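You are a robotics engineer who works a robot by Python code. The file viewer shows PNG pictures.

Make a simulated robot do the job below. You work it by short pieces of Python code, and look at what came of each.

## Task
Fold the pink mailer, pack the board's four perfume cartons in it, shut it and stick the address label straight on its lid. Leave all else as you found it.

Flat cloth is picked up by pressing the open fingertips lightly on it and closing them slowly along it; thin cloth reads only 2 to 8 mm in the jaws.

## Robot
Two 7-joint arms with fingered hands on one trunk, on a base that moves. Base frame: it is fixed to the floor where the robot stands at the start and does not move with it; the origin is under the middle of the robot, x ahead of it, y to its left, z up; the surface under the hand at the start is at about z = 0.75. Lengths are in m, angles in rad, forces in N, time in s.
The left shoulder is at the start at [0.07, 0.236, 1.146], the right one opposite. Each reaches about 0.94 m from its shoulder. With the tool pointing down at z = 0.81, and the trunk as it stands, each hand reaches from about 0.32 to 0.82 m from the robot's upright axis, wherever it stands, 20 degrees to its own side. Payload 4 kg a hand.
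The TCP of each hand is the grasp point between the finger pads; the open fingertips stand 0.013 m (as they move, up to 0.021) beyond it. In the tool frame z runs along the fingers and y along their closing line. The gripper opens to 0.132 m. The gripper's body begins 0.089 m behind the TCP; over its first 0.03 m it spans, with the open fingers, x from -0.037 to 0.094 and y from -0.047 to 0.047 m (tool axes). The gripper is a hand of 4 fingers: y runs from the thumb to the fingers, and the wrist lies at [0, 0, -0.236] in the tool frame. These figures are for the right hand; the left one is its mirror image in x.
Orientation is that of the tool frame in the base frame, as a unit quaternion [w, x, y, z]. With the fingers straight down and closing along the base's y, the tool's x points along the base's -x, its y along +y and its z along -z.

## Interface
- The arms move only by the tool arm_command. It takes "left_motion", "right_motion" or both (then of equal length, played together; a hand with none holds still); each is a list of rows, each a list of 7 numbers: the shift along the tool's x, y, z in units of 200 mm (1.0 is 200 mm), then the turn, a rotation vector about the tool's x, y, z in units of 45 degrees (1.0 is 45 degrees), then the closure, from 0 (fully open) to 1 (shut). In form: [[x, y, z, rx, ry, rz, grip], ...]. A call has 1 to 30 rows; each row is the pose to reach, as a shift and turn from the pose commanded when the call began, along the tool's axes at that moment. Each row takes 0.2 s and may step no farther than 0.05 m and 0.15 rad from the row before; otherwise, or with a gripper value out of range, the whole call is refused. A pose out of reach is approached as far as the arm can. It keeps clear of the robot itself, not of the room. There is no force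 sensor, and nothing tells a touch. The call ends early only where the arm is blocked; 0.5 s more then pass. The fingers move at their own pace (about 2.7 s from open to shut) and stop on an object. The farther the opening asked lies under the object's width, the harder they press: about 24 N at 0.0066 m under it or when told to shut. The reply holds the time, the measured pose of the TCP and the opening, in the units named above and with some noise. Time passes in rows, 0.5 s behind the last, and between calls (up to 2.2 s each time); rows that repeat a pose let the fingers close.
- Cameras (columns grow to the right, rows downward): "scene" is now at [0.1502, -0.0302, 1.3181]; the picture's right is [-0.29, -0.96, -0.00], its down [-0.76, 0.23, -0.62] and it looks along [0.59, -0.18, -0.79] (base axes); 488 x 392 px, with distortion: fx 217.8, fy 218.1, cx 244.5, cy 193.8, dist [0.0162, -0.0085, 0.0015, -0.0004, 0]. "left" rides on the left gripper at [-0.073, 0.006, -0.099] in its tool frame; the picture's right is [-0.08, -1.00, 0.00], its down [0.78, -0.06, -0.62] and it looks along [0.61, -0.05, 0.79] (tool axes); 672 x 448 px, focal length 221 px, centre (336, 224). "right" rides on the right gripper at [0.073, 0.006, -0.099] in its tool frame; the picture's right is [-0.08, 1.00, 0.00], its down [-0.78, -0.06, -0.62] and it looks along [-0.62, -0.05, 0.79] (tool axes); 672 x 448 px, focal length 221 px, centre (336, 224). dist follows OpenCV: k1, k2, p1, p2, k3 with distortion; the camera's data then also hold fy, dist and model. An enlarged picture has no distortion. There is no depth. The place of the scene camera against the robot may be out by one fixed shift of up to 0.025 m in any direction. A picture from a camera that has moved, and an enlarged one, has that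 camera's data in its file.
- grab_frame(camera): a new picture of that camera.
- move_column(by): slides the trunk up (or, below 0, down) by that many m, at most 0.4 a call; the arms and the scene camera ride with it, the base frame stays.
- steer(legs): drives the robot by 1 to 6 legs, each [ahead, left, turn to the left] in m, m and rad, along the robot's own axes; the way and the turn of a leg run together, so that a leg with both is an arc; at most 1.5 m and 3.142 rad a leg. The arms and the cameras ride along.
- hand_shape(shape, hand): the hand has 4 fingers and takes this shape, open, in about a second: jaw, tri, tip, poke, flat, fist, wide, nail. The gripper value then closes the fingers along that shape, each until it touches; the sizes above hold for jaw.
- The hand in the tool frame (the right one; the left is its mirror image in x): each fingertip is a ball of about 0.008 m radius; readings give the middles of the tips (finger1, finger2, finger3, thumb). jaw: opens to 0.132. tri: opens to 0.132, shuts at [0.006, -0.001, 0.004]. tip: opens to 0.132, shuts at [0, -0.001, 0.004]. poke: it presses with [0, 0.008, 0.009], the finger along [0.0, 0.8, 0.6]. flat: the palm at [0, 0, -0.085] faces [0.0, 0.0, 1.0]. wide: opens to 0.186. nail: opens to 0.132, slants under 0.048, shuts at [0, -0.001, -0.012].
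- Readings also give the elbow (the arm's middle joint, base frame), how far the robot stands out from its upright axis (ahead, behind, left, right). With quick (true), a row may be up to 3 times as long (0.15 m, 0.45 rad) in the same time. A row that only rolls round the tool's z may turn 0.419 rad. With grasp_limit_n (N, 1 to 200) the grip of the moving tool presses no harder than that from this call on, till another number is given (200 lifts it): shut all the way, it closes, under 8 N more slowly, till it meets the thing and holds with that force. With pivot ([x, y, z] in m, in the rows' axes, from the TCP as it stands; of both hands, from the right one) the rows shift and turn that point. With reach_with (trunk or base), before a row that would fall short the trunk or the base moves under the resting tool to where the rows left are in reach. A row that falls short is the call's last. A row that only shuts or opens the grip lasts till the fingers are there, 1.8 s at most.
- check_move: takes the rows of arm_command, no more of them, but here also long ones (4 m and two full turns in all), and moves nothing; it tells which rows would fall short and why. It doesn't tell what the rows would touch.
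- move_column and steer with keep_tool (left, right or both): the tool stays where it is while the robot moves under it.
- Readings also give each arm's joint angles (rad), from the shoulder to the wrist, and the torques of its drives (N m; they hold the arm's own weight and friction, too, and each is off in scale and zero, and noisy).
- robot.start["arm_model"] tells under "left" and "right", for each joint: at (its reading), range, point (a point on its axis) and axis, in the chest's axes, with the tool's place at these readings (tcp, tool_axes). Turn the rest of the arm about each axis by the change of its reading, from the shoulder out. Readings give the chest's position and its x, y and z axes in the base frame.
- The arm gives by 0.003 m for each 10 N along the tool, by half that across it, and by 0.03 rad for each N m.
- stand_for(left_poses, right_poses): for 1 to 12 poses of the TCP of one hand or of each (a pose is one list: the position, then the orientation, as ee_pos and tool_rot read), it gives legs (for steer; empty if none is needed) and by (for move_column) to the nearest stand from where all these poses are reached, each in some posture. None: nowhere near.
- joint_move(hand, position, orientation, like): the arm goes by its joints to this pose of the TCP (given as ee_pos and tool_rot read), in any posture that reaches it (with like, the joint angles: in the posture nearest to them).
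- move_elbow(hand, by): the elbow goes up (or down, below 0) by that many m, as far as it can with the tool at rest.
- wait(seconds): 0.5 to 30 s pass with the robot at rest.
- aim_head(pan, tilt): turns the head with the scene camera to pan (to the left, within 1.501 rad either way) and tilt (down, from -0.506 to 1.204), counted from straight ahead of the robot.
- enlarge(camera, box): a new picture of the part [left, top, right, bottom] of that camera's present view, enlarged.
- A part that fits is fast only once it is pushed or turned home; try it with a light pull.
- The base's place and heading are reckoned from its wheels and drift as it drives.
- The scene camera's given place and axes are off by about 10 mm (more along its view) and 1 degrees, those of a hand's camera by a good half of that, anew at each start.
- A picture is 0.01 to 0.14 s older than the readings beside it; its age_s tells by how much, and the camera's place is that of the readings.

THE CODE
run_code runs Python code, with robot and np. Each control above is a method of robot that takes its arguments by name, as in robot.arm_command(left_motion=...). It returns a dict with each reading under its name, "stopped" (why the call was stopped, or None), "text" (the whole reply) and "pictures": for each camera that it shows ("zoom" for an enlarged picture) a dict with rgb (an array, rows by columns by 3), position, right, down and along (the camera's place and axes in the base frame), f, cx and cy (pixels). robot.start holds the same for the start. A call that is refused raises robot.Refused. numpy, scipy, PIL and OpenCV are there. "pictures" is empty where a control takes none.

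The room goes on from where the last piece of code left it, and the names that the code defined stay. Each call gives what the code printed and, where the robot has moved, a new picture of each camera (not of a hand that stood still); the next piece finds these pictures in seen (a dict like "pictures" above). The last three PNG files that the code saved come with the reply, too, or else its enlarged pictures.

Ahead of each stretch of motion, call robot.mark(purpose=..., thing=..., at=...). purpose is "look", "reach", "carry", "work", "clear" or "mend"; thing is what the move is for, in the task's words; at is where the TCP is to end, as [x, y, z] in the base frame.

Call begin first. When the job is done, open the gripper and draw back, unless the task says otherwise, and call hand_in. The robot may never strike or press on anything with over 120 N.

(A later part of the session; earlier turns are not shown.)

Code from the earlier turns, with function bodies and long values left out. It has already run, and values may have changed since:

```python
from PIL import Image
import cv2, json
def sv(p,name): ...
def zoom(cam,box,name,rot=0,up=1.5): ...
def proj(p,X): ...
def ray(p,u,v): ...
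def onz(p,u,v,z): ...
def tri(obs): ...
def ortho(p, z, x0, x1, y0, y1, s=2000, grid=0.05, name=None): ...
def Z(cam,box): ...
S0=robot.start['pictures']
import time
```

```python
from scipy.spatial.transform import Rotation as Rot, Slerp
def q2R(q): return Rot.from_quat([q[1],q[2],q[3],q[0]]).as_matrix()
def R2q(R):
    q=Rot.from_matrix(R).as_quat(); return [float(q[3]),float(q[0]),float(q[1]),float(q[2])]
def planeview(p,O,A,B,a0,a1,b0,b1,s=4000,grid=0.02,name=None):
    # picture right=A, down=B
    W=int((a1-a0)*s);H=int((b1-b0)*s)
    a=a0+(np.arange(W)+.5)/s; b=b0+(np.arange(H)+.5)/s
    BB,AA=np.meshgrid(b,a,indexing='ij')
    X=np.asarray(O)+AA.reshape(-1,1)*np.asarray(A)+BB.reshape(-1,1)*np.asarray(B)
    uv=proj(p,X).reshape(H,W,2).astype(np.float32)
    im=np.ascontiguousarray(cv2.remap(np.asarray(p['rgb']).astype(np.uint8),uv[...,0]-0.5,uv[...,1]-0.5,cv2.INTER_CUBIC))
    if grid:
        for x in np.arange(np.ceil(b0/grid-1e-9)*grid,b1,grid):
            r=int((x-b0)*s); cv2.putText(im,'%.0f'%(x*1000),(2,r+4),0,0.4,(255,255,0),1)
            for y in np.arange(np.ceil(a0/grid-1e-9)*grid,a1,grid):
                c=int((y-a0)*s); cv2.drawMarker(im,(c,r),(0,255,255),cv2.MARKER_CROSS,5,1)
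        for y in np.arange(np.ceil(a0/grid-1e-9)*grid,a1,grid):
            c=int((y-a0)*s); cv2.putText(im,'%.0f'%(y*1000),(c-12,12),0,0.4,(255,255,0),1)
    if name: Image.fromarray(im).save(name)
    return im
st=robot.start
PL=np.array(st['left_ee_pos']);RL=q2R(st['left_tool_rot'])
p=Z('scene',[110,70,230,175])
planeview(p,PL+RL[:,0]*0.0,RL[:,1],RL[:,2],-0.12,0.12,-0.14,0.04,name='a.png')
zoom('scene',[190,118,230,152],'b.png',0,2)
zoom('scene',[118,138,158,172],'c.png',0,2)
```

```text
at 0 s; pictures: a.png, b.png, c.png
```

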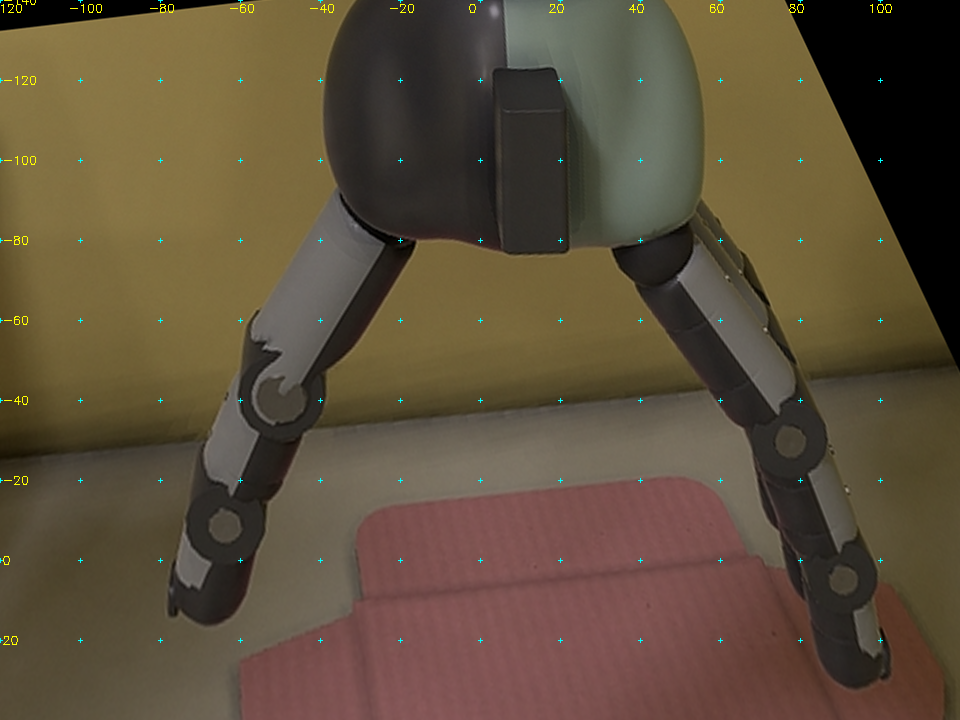

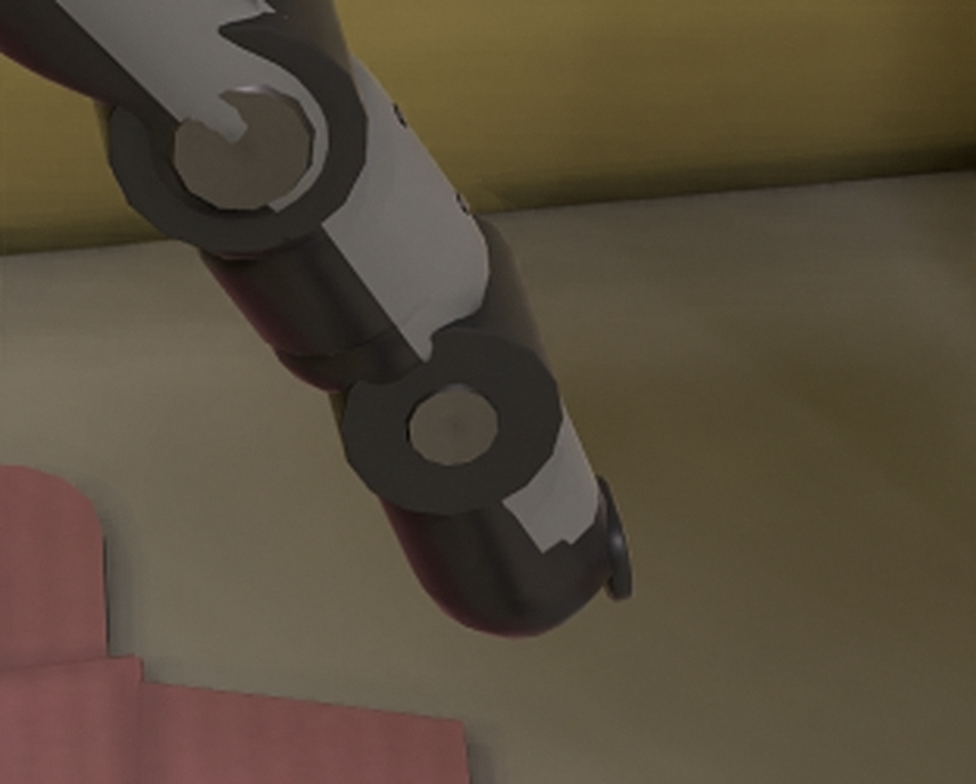

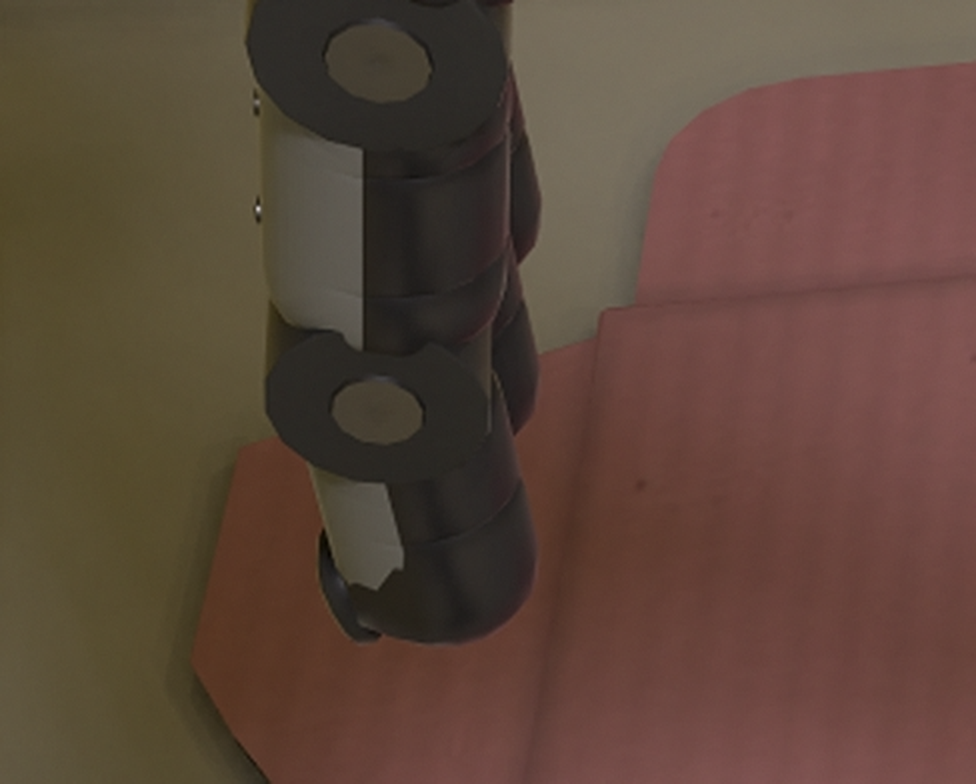

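```python
SZ={'scene':(488,392),'left':(672,448),'right':(672,448)}
def mosaic(cam,box,k=4):
    # returns one undistorted picture k times enlarged, stitched from tiles
    W,H=SZ[cam]; tw,th=W/k,H/k
    l,t,r_,b=box
    nx=max(1,int(np.ceil((r_-l)/(tw*0.94)))); ny=max(1,int(np.ceil((b-t)/(th*0.94))))
    xs=np.linspace(l,max(l,r_-tw),nx); ys=np.linspace(t,max(t,b-th),ny)
    tiles=[]
    for y in ys:
        for x in xs:
            x=min(max(x,0),W-tw); y=min(max(y,0),H-th)
            tiles.append(Z(cam,[int(x),int(y),int(x+tw),int(y+th)]))
    f=tiles[0]['f']
    u0=min(-p['cx']*f/p['f'] for p in tiles); v0=min(-p['cy']*f/p['f'] for p in tiles)
    u1=max((p['rgb'].shape[1]-p['cx'])*f/p['f'] for p in tiles); v1=max((p['rgb'].shape[0]-p['cy'])*f/p['f'] for p in tiles)
    WW,HH=int(u1-u0),int(v1-v0)
    acc=np.zeros((HH,WW,3),np.float32); wt=np.zeros((HH,WW),np.float32)
    for p in tiles:
        s=f/p['f']; M=np.array([[s,0,(0.5-p['cx'])*s-u0-0.5],[0,s,(0.5-p['cy'])*s-v0-0.5]])
        h,w=p['rgb'].shape[:2]
        wx=np.minimum(np.arange(w)+1,w-np.arange(w)); wy=np.minimum(np.arange(h)+1,h-np.arange(h))
        ww=np.minimum(np.minimum.outer(wy,wx),12).astype(np.float32)
        w2=cv2.warpAffine(ww,M,(WW,HH)); acc+=cv2.warpAffine(np.asarray(p['rgb']).astype(np.float32),M,(WW,HH),flags=cv2.INTER_CUBIC,borderMode=cv2.BORDER_REPLICATE)*w2[...,None]; wt+=w2
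    out={k_:v for k_,v in tiles[0].items() if k_!='rgb'}
    out.update(rgb=np.clip(acc/np.maximum(wt,1e-6)[...,None],0,255).astype(np.uint8),f=f,cx=-u0,cy=-v0)
    return out
t0=time.time()
Ms=mosaic('scene',[70,130,255,255],6); Ml=mosaic('left',[70,0,480,165],4); Mr=mosaic('right',[420,90,672,235],6)
print(time.time()-t0,Ms['rgb'].shape,Ml['rgb'].shape,Mr['rgb'].shape)
sv(Ms,'a.png');sv(Ml,'b.png');sv(Mr,'c.png')
```

```text
26.369078636169434 (757, 1117, 3) (660, 1640, 3) (871, 1513, 3)
at 0 s; pictures: a.png, b.png, c.png
```

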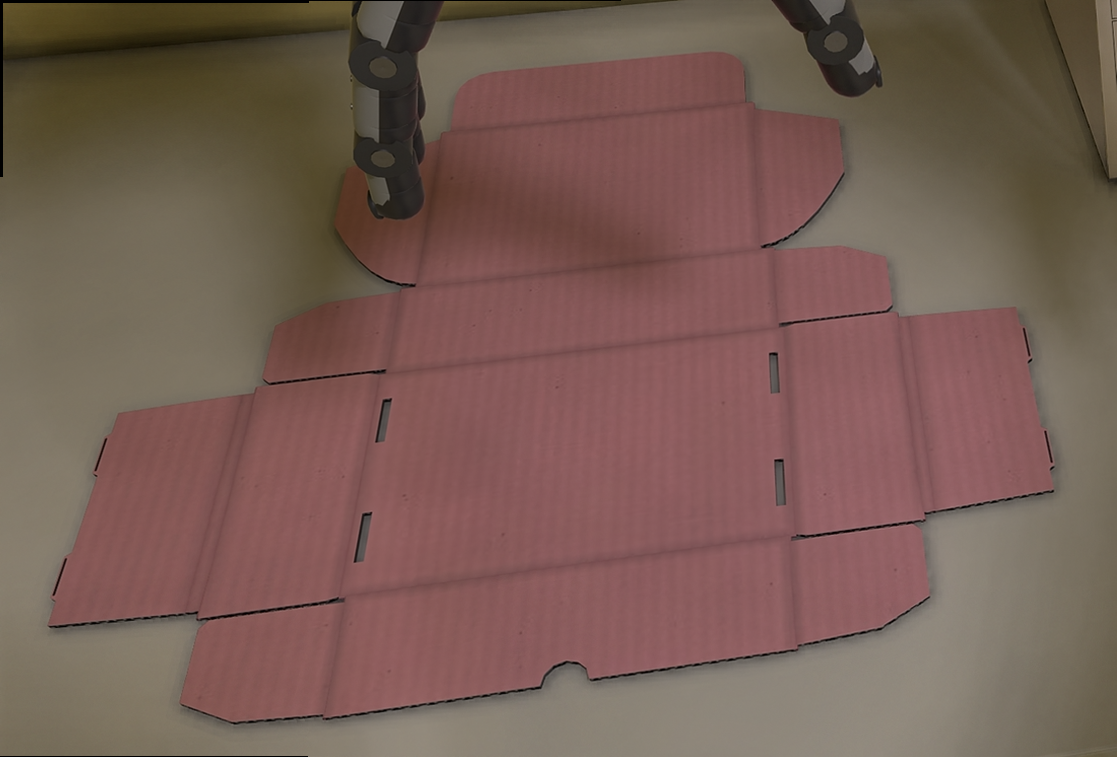

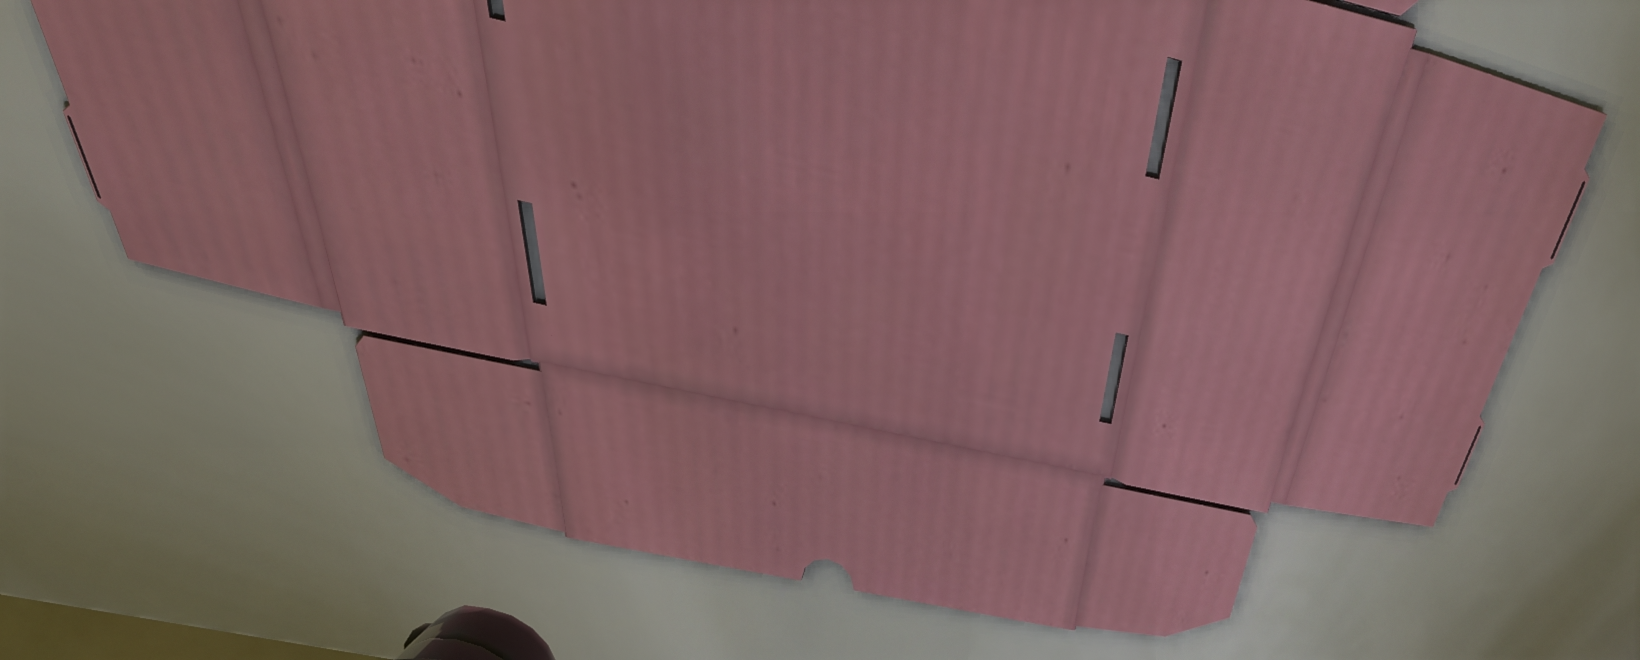

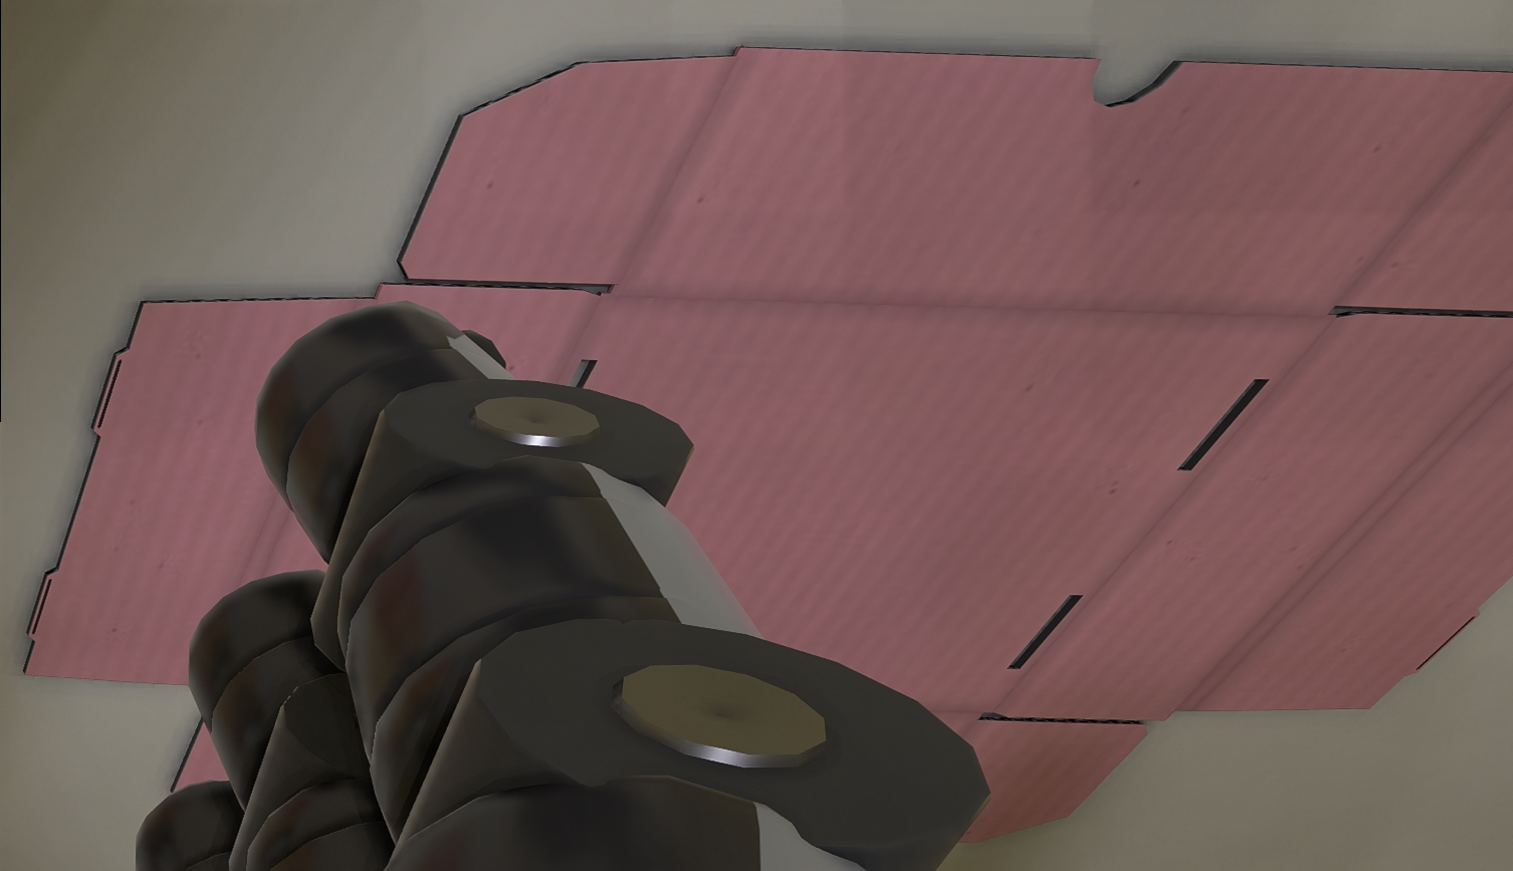

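```python
from scipy.optimize import least_squares
N=None
pts={'Rin_near':[(1053,490),(1433,526),(143,303)],'Rin_far':[(1016,307),(1605,115),(27,675)],'Rout_near':[(924,519),(1268,512),(382,285)],
'FRear1':[(929,597),(1229,617),(462,117)],'FRear2':[(882,627),(1169,636),(580,64)],'F_R':[(797,649),(1075,629),(741,48)],'notchR':[(590,678),(855,590),(1100,59)],'notchL':[(541,686),(802,579),(1180,63)],
'F_L':[(323,717),(566,537),N],'FLear2':[(235,721),(463,508),N],'FLear1':[(181,703),(384,457),N],'Lin_near':[(50,624),(127,258),N],'Lin_far':[(119,412),N,(1370,708)],'Lout_near':[(198,618),(344,325),N],'Lout_far':[(256,388),N,(1166,720)],
'S1b':[(723,403),(1067,168),N],'S2b':[(404,495),(574,185),(1113,490)],'S3b':[(503,534),(735,330),(1030,388)],'S4f':[(520,633),(774,503),(1136,183)],'S5r':[(826,494),(1164,426),(512,368)],'S6f':[(775,578),(1066,540),(700,200)],'S7e':[(893,565),(1207,573),(490,185)],'S8f':[(379,667),(626,502),(1378,148)],
'sl1':[(363,513),(518,201),(1192,470)],'sl2':[(372,512),(532,202),(1178,469)],'sl3':[(363,560),(546,305),(1256,379)],'sl4':[(354,562),(534,303),(1269,379)],
'sr1':[(775,460),(1116,334),N],'sr2':[(784,459),(1128,335),N],'sr3':[(786,504),(1111,423),(582,360)],'sr4':[(777,505),(1099,421),(597,360)],
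'sq1':[(769,353),(1168,57),N],'sq2':[(778,352),(1182,61),N],'sq3':[(779,392),(1158,179),N],'sq4':[(771,393),(1145,176),N],'Rout_far':[(897,312),(1415,29),N]}
def pert(p,d):
    q=dict(p); R=Rot.from_rotvec(d[3:]).as_matrix()
    q['position']=np.asarray(p['position'])+d[:3]
    for k in('right','down','along'): q[k]=R@np.asarray(p[k])
    return q
cams=[Ms,Ml,Mr]; names=list(pts)
X0=np.array([onz(Ms,*pts[n][0],0.752) for n in names])
def res(v):
    cs=[pert(cams[i],v[6*i:6*i+6]) for i in range(3)]; X=v[18:].reshape(-1,3); r=[]
    for j,n in enumerate(names):
        for i in range(3):
            if pts[n][i]: r+=list((proj(cs[i],X[j])[0]-np.array(pts[n][i])-0.5)/0.8)
    r+=list(v[0:3]/0.015)+list(v[3:6]/0.012)+list(v[6:9]/0.004)+list(v[9:12]/0.007)+list(v[12:15]/0.004)+list(v[15:18]/0.007)
    b=[j for j,n in enumerate(names) if n[0]=='s' or n.endswith('b')]
    r+=list((X[b,2]-X[b,2].mean())/0.0004)
    return np.array(r)
sol=least_squares(res,np.r_[np.zeros(18),X0.ravel()],loss='soft_l1')
print(np.round(sol.x[:18].reshape(3,6),4),sol.cost)
XB=dict(zip(names,sol.x[18:].reshape(-1,3)))
for n in names: print(n,np.round(XB[n],4))
```

```text
[[-0.0027 -0.0098 -0.001  -0.0133 -0.0003  0.0133]
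 [-0.0007  0.001   0.0014  0.0042 -0.0052 -0.0029]
 [ 0.0009 -0.0004 -0.0013 -0.0051  0.0024 -0.0025]] 48.34541320159241
Rin_near [ 0.5123 -0.1514  0.7468]
Rin_far [ 0.6399 -0.1647  0.7474]
Rout_near [ 0.5126 -0.083   0.7468]
FRear1 [ 0.4688 -0.0756  0.7462]
FRear2 [ 0.458  -0.0501  0.7476]
F_R [ 0.4578 -0.0088  0.7468]
notchR [0.468  0.0863 0.7474]
notchL [0.4707 0.1087 0.7467]
F_L [0.4808 0.2044 0.747 ]
FLear2 [0.4894 0.2427 0.7473]
FLear1 [0.5062 0.268  0.746 ]
Lin_near [0.5652 0.3318 0.7472]
Lin_far [0.6932 0.3189 0.7466]
Lout_near [0.5504 0.265  0.7465]
Lout_far [0.6933 0.2507 0.7457]
S1b [0.6139 0.0066 0.7472]
S2b [0.5971 0.171  0.7471]
S3b [0.5596 0.1232 0.7473]
S4f [0.5009 0.1167 0.747 ]
S5r [ 0.5405 -0.0366  0.7477]
S6f [ 0.4957 -0.0028  0.7481]
S7e [ 0.4869 -0.0625  0.7479]
S8f [0.4969 0.1761 0.7476]
sl1 [0.5915 0.1908 0.7473]
sl2 [0.5912 0.1866 0.7471]
sl3 [0.5622 0.1897 0.7473]
sl4 [0.5625 0.1939 0.7472]
sr1 [ 0.5688 -0.0148  0.7472]
sr2 [ 0.5688 -0.0193  0.7471]
sr3 [ 0.5399 -0.0162  0.7472]
sr4 [ 0.5403 -0.0116  0.7472]
sq1 [ 0.643  -0.0227  0.7472]
sq2 [ 0.6424 -0.0273  0.7471]
sq3 [ 0.6134 -0.0238  0.7473]
sq4 [ 0.6138 -0.0194  0.7473]
Rout_far [ 0.655  -0.0979  0.746 ]
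at 0 s; pictures: none, as the robot has not moved
```

```python
D0=sol.x[:18].reshape(3,6).copy()
psi=np.radians(-6.05); U=np.array([np.cos(psi),np.sin(psi),0]); V=np.array([-np.sin(psi),np.cos(psi),0]); EZ=np.array([0,0,1.])
C0=np.array([0.6027,0.0837,0.7472])
Msc=pert(Ms,D0[0])
planeview(Msc,C0,-V,-U,-0.26,0.26,-0.35,0.15,s=2500,grid=0.02,name='a.png')
Mb=mosaic('right',[140,55,380,220],4); Mbs=mosaic('scene',[265,145,405,240],6)
sv(Mb,'b.png'); sv(Mbs,'c.png')
```

```text
at 0 s; pictures: a.png, b.png, c.png
```

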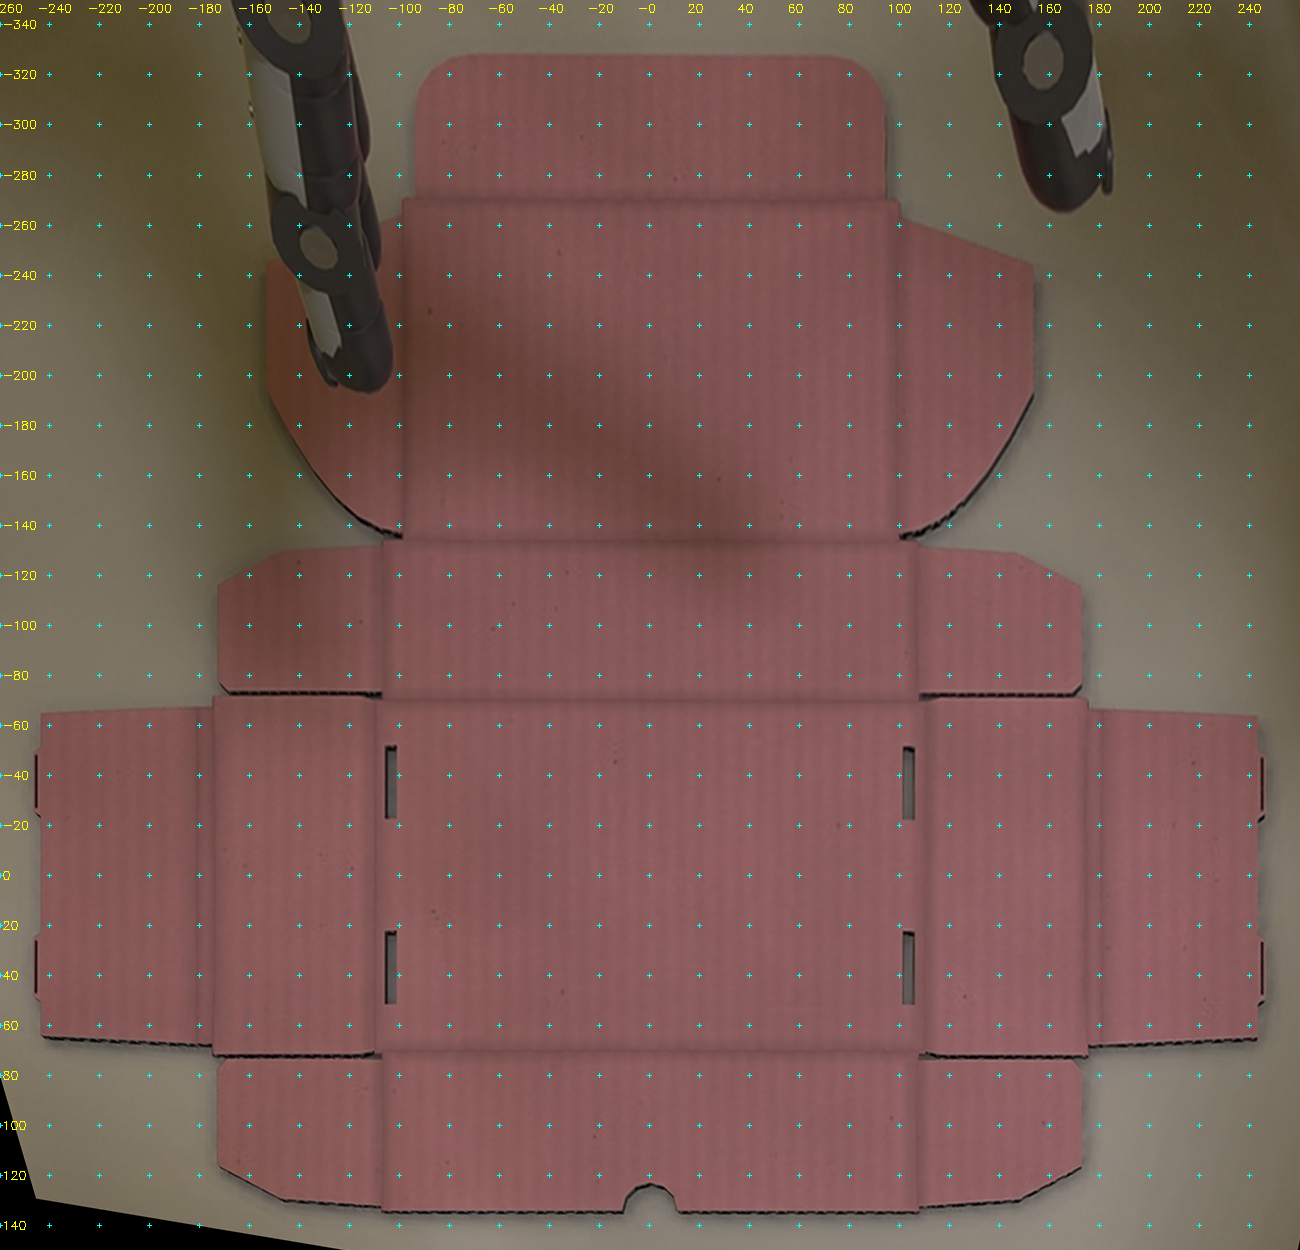

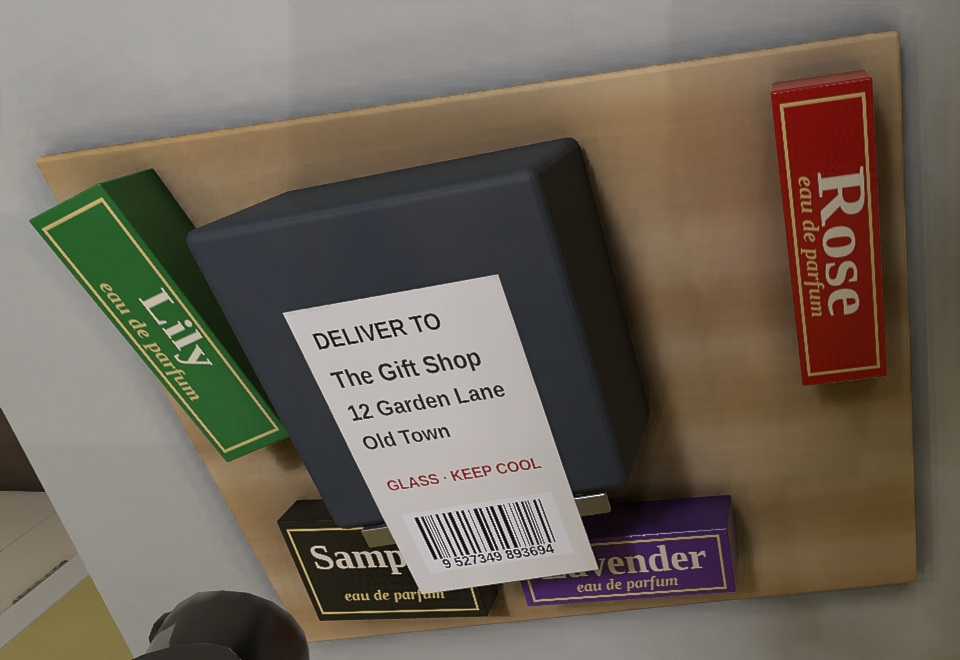

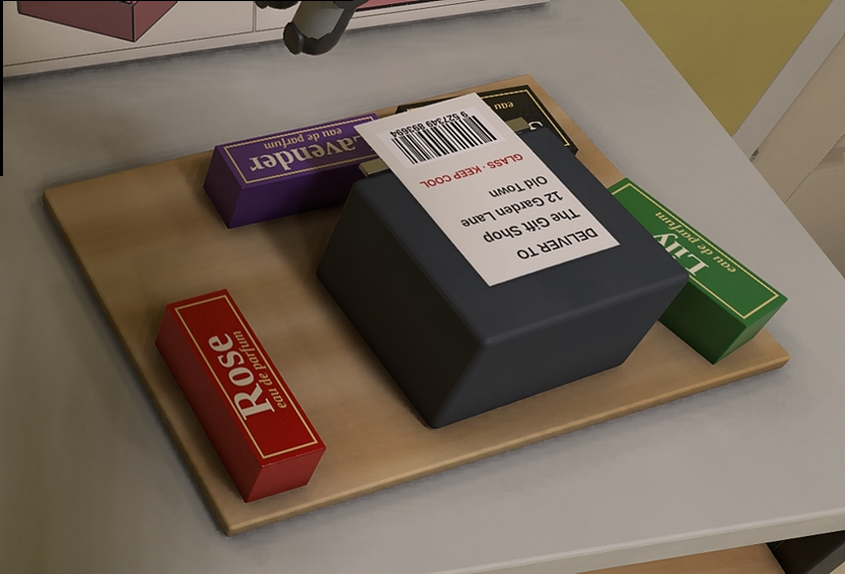

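```python
Mbc=pert(Mb,D0[2]); Mbsc=pert(Mbs,D0[0])
P2={'rose_nl':[(263,469),(872,78)],'rose_nr':[(326,447),(771,93)],'rose_fr':[(226,290),(803,385)],'rose_fl':[(166,306),(886,376)],
'lily_nl':[(750,321),(100,184)],'lily_nr':[(788,298),(30,219)],'lily_fr':[(625,178),(226,461)],'lily_nl_bot':[(714,363),(153,169)],
'lav_nl':[(241,187),(732,526)],'lav_fl':[(215,147),(735,591)],'lav_fr':[(375,114),(525,607)],'lav_nl_bot':[(229,228),(731,495)],
'sam_fr':[(527,85),(320,620)],'sam_fl':[(398,106),(486,616)],
'lab_nl':[(490,286),(499,275)],'lab_nr':[(620,245),(283,312)],'lab_fr':[(474,93),(421,591)],'lab_fl':[(355,126),(598,569)],
'disp_nl':[(484,340),(535,175)],'disp_nr':[(688,276),(190,237)],'disp_nl_bot':[(434,428),(574,138)],'disp_fl':[(358,180),(626,486)],
'brd_nl':[(229,530),(897,33)],'brd_nr':[(789,358),(38,159)],'brd_fl':[(43,189),(916,582)],'bar_l':[(359,165),(610,512)]}
XO={}
for n,(a,b) in P2.items():
    X,e=tri([(Mbsc,a[0]+.5,a[1]+.5),(Mbc,b[0]+.5,b[1]+.5)]); XO[n]=X; print(n,np.round(X,4),np.round(e[0],4))
d=lambda a,b: round(float(np.linalg.norm(XO[a]-XO[b])),4)
print(d('rose_nl','rose_nr'),d('rose_nl','rose_fl'),d('lily_nl','lily_nr'),d('lily_nr','lily_fr'),d('lav_nl','lav_fl'),d('lav_fl','lav_fr'),d('sam_fr','sam_fl'),d('lab_nl','lab_nr'),d('lab_nl','lab_fl'))
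zoom('left',[520,60,672,240],'a.png',0,2)
zoom('right',[200,160,312,220],'b.png',0,1.5)
```

```text
rose_nl [ 0.4003 -0.3035  0.7889] 0.0005
rose_nr [ 0.4022 -0.3372  0.7901] 0.0001
rose_fr [ 0.5027 -0.3333  0.788 ] 0.0001
rose_fl [ 0.5019 -0.2995  0.7872] 0.0002
lily_nl [ 0.409  -0.5737  0.7972] 0.0002
lily_nr [ 0.4183 -0.6076  0.793 ] 0.0003
lily_fr [ 0.5165 -0.5834  0.7881] 0.001
lily_nl_bot [ 0.4098 -0.5771  0.7584] 0.0002
lav_nl [ 0.562  -0.369   0.7937] 0.0004
lav_fl [ 0.6001 -0.3725  0.7867] 0.0
lav_fr [ 0.6035 -0.4769  0.783 ] 0.0001
lav_nl_bot [ 0.5646 -0.3718  0.7565] 0.0
sam_fr [ 0.6086 -0.5861  0.7746] 0.0006
sam_fl [ 0.6141 -0.5021  0.7729] 0.0005
lab_nl [ 0.4419 -0.4312  0.8325] 0.0001
lab_nr [ 0.448  -0.5081  0.8317] 0.0003
lab_fr [ 0.5637 -0.4996  0.8293] 0.0009
lab_fl [ 0.5567 -0.4223  0.8317] 0.0001
disp_nl [ 0.4146 -0.4118  0.8318] 0.0003
disp_nr [ 0.423  -0.5289  0.8307] 0.0003
disp_nl_bot [ 0.4128 -0.4131  0.7587] 0.0003
disp_fl [ 0.52   -0.4034  0.8335] 0.0002
brd_nl [ 0.3907 -0.2911  0.7523] 0.0001
brd_nr [ 0.4033 -0.6213  0.7553] 0.0005
brd_fl [ 0.6238 -0.2818  0.7524] 0.0002
bar_l [ 0.5331 -0.413   0.8283] 0.0
0.0338 0.1017 0.0354 0.1012 0.0389 0.1045 0.0842 0.0771 0.1151
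at 0 s; pictures: a.png, b.png
```

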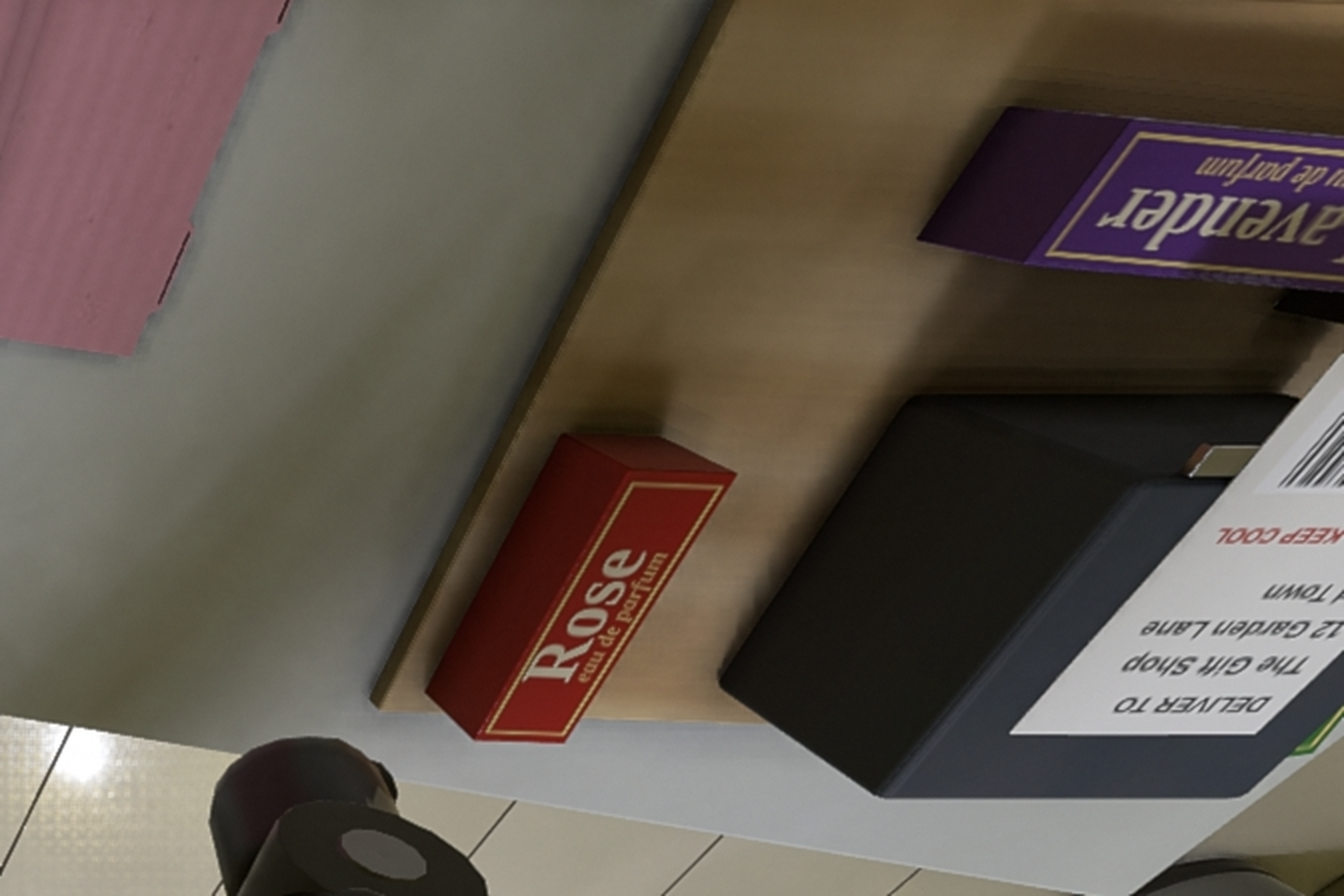

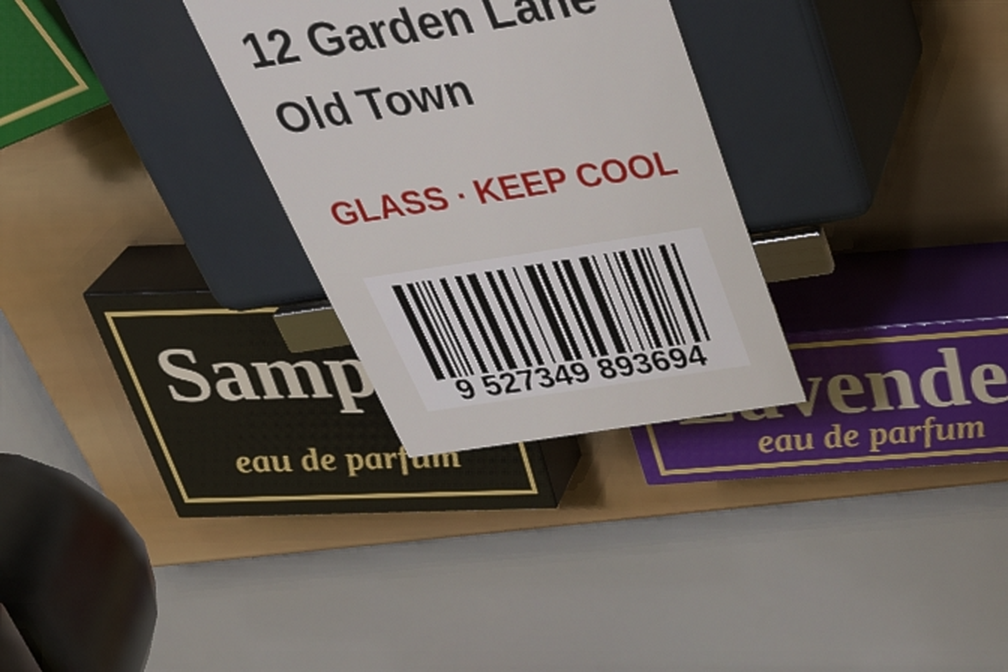

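```python
AM=robot.start['arm_model']
def fk(h,q):
    m=AM[h]; R=np.eye(3); t=np.zeros(3); P=[];A=[]
    for i in range(7):
        a=np.array(m['axis'][i]);a=a/np.linalg.norm(a); p=np.array(m['point'][i])
        P.append(R@p+t);A.append(R@a)
        Ri=Rot.from_rotvec(a*(q[i]-m['at'][i])).as_matrix()
        t=t+R@(p-Ri@p); R=R@Ri
    T0=Rot.from_matrix(np.array(m['tool_axes']).T).as_matrix()
    return R@np.array(m['tcp'])+t, R@T0, np.array(P),np.array(A)
def ik(h,p,R,q0,ch=np.array([0,0,1.146]),yaw=0,it=150,mid=0.02):
    Rc=Rot.from_euler('z',yaw).as_matrix(); p=Rc.T@(np.asarray(p)-ch); R=Rc.T@R
    rg=np.array(AM[h]['range']); q=np.array(q0,float); c=rg.mean(1); w=(rg[:,1]-rg[:,0])/2
    for k in range(it):
        pp,RR,P,A=fk(h,q); e=np.r_[p-pp,0.3*Rot.from_matrix(R@RR.T).as_rotvec()]
        J=np.vstack([np.cross(A,pp-P).T,0.3*A.T]); Jp=J.T@np.linalg.inv(J@J.T+1e-4*np.eye(6))
        dq=Jp@e+(np.eye(7)-Jp@J)@(-mid*10*((q-c)/w)**3/w)*(k<it-15)
        n=np.abs(dq).max(); dq*=min(1,0.3/max(n,1e-9)); q=np.clip(q+dq,rg[:,0]+.02,rg[:,1]-.02)
    pp,RR,P,A=fk(h,q)
    return q,np.linalg.norm(p-pp),np.linalg.norm(Rot.from_matrix(R@RR.T).as_rotvec()),P@Rc.T+ch
for h in('left','right'):
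    p,R,P,A=fk(h,AM[h]['at']); print(h,np.round(np.linalg.norm(np.diff(P,axis=0),axis=1),3))
    p,R,P,A=fk(h,np.zeros(7)); print(np.round(P,3),np.round(A,2),np.round(p,3),np.round(R,2))
Sc=pert(S0['scene'],D0[0]); Lc=pert(S0['left'],D0[1]); Rc_=pert(S0['right'],D0[2])
planeview(Sc,C0-0.002*EZ,-V,-U,-0.5,0.8,-0.45,0.35,s=1000,grid=0.05,name='a.png')
planeview(Lc,C0-0.002*EZ,-V,-U,-0.5,0.5,0.0,0.3,s=1400,grid=0.02,name='b.png')
planeview(Rc_,C0-0.002*EZ,-V,-U,-0.3,0.8,-0.3,0.3,s=1300,grid=0.05,name='c.png')
```

```text
left [0.073 0.104 0.245 0.282 0.079 0.055]
[[ 0.066  0.164  0.   ]
 [ 0.066  0.237  0.   ]
 [ 0.067  0.237 -0.104]
 [ 0.099  0.237 -0.347]
 [ 0.068  0.236 -0.627]
 [ 0.069  0.236 -0.706]
 [ 0.069  0.236 -0.761]] [[ 0. -1.  0.]
 [ 1.  0.  0.]
 [-0.  0.  1.]
 [-0. -1.  0.]
 [ 1. -0.  0.]
 [-0. -1.  0.]
 [-0.  0.  1.]] [ 0.069  0.236 -0.942] [[ 0.  1.  0.]
 [ 1. -0. -0.]
 [-0.  0. -1.]]
right [0.073 0.104 0.245 0.282 0.078 0.055]
[[ 0.066 -0.161  0.001]
 [ 0.066 -0.234  0.001]
 [ 0.067 -0.234 -0.103]
 [ 0.099 -0.235 -0.346]
 [ 0.068 -0.235 -0.627]
 [ 0.069 -0.235 -0.705]
 [ 0.069 -0.235 -0.76 ]] [[ 0. -1.  0.]
 [-1.  0. -0.]
 [ 0. -0. -1.]
 [-0. -1.  0.]
 [-1.  0. -0.]
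 [-0. -1.  0.]
 [ 0. -0. -1.]] [ 0.07  -0.235 -0.942] [[ 0.  1.  0.]
 [ 1.  0. -0.]
 [-0.  0. -1.]]
at 0 s; pictures: a.png, b.png, c.png
```

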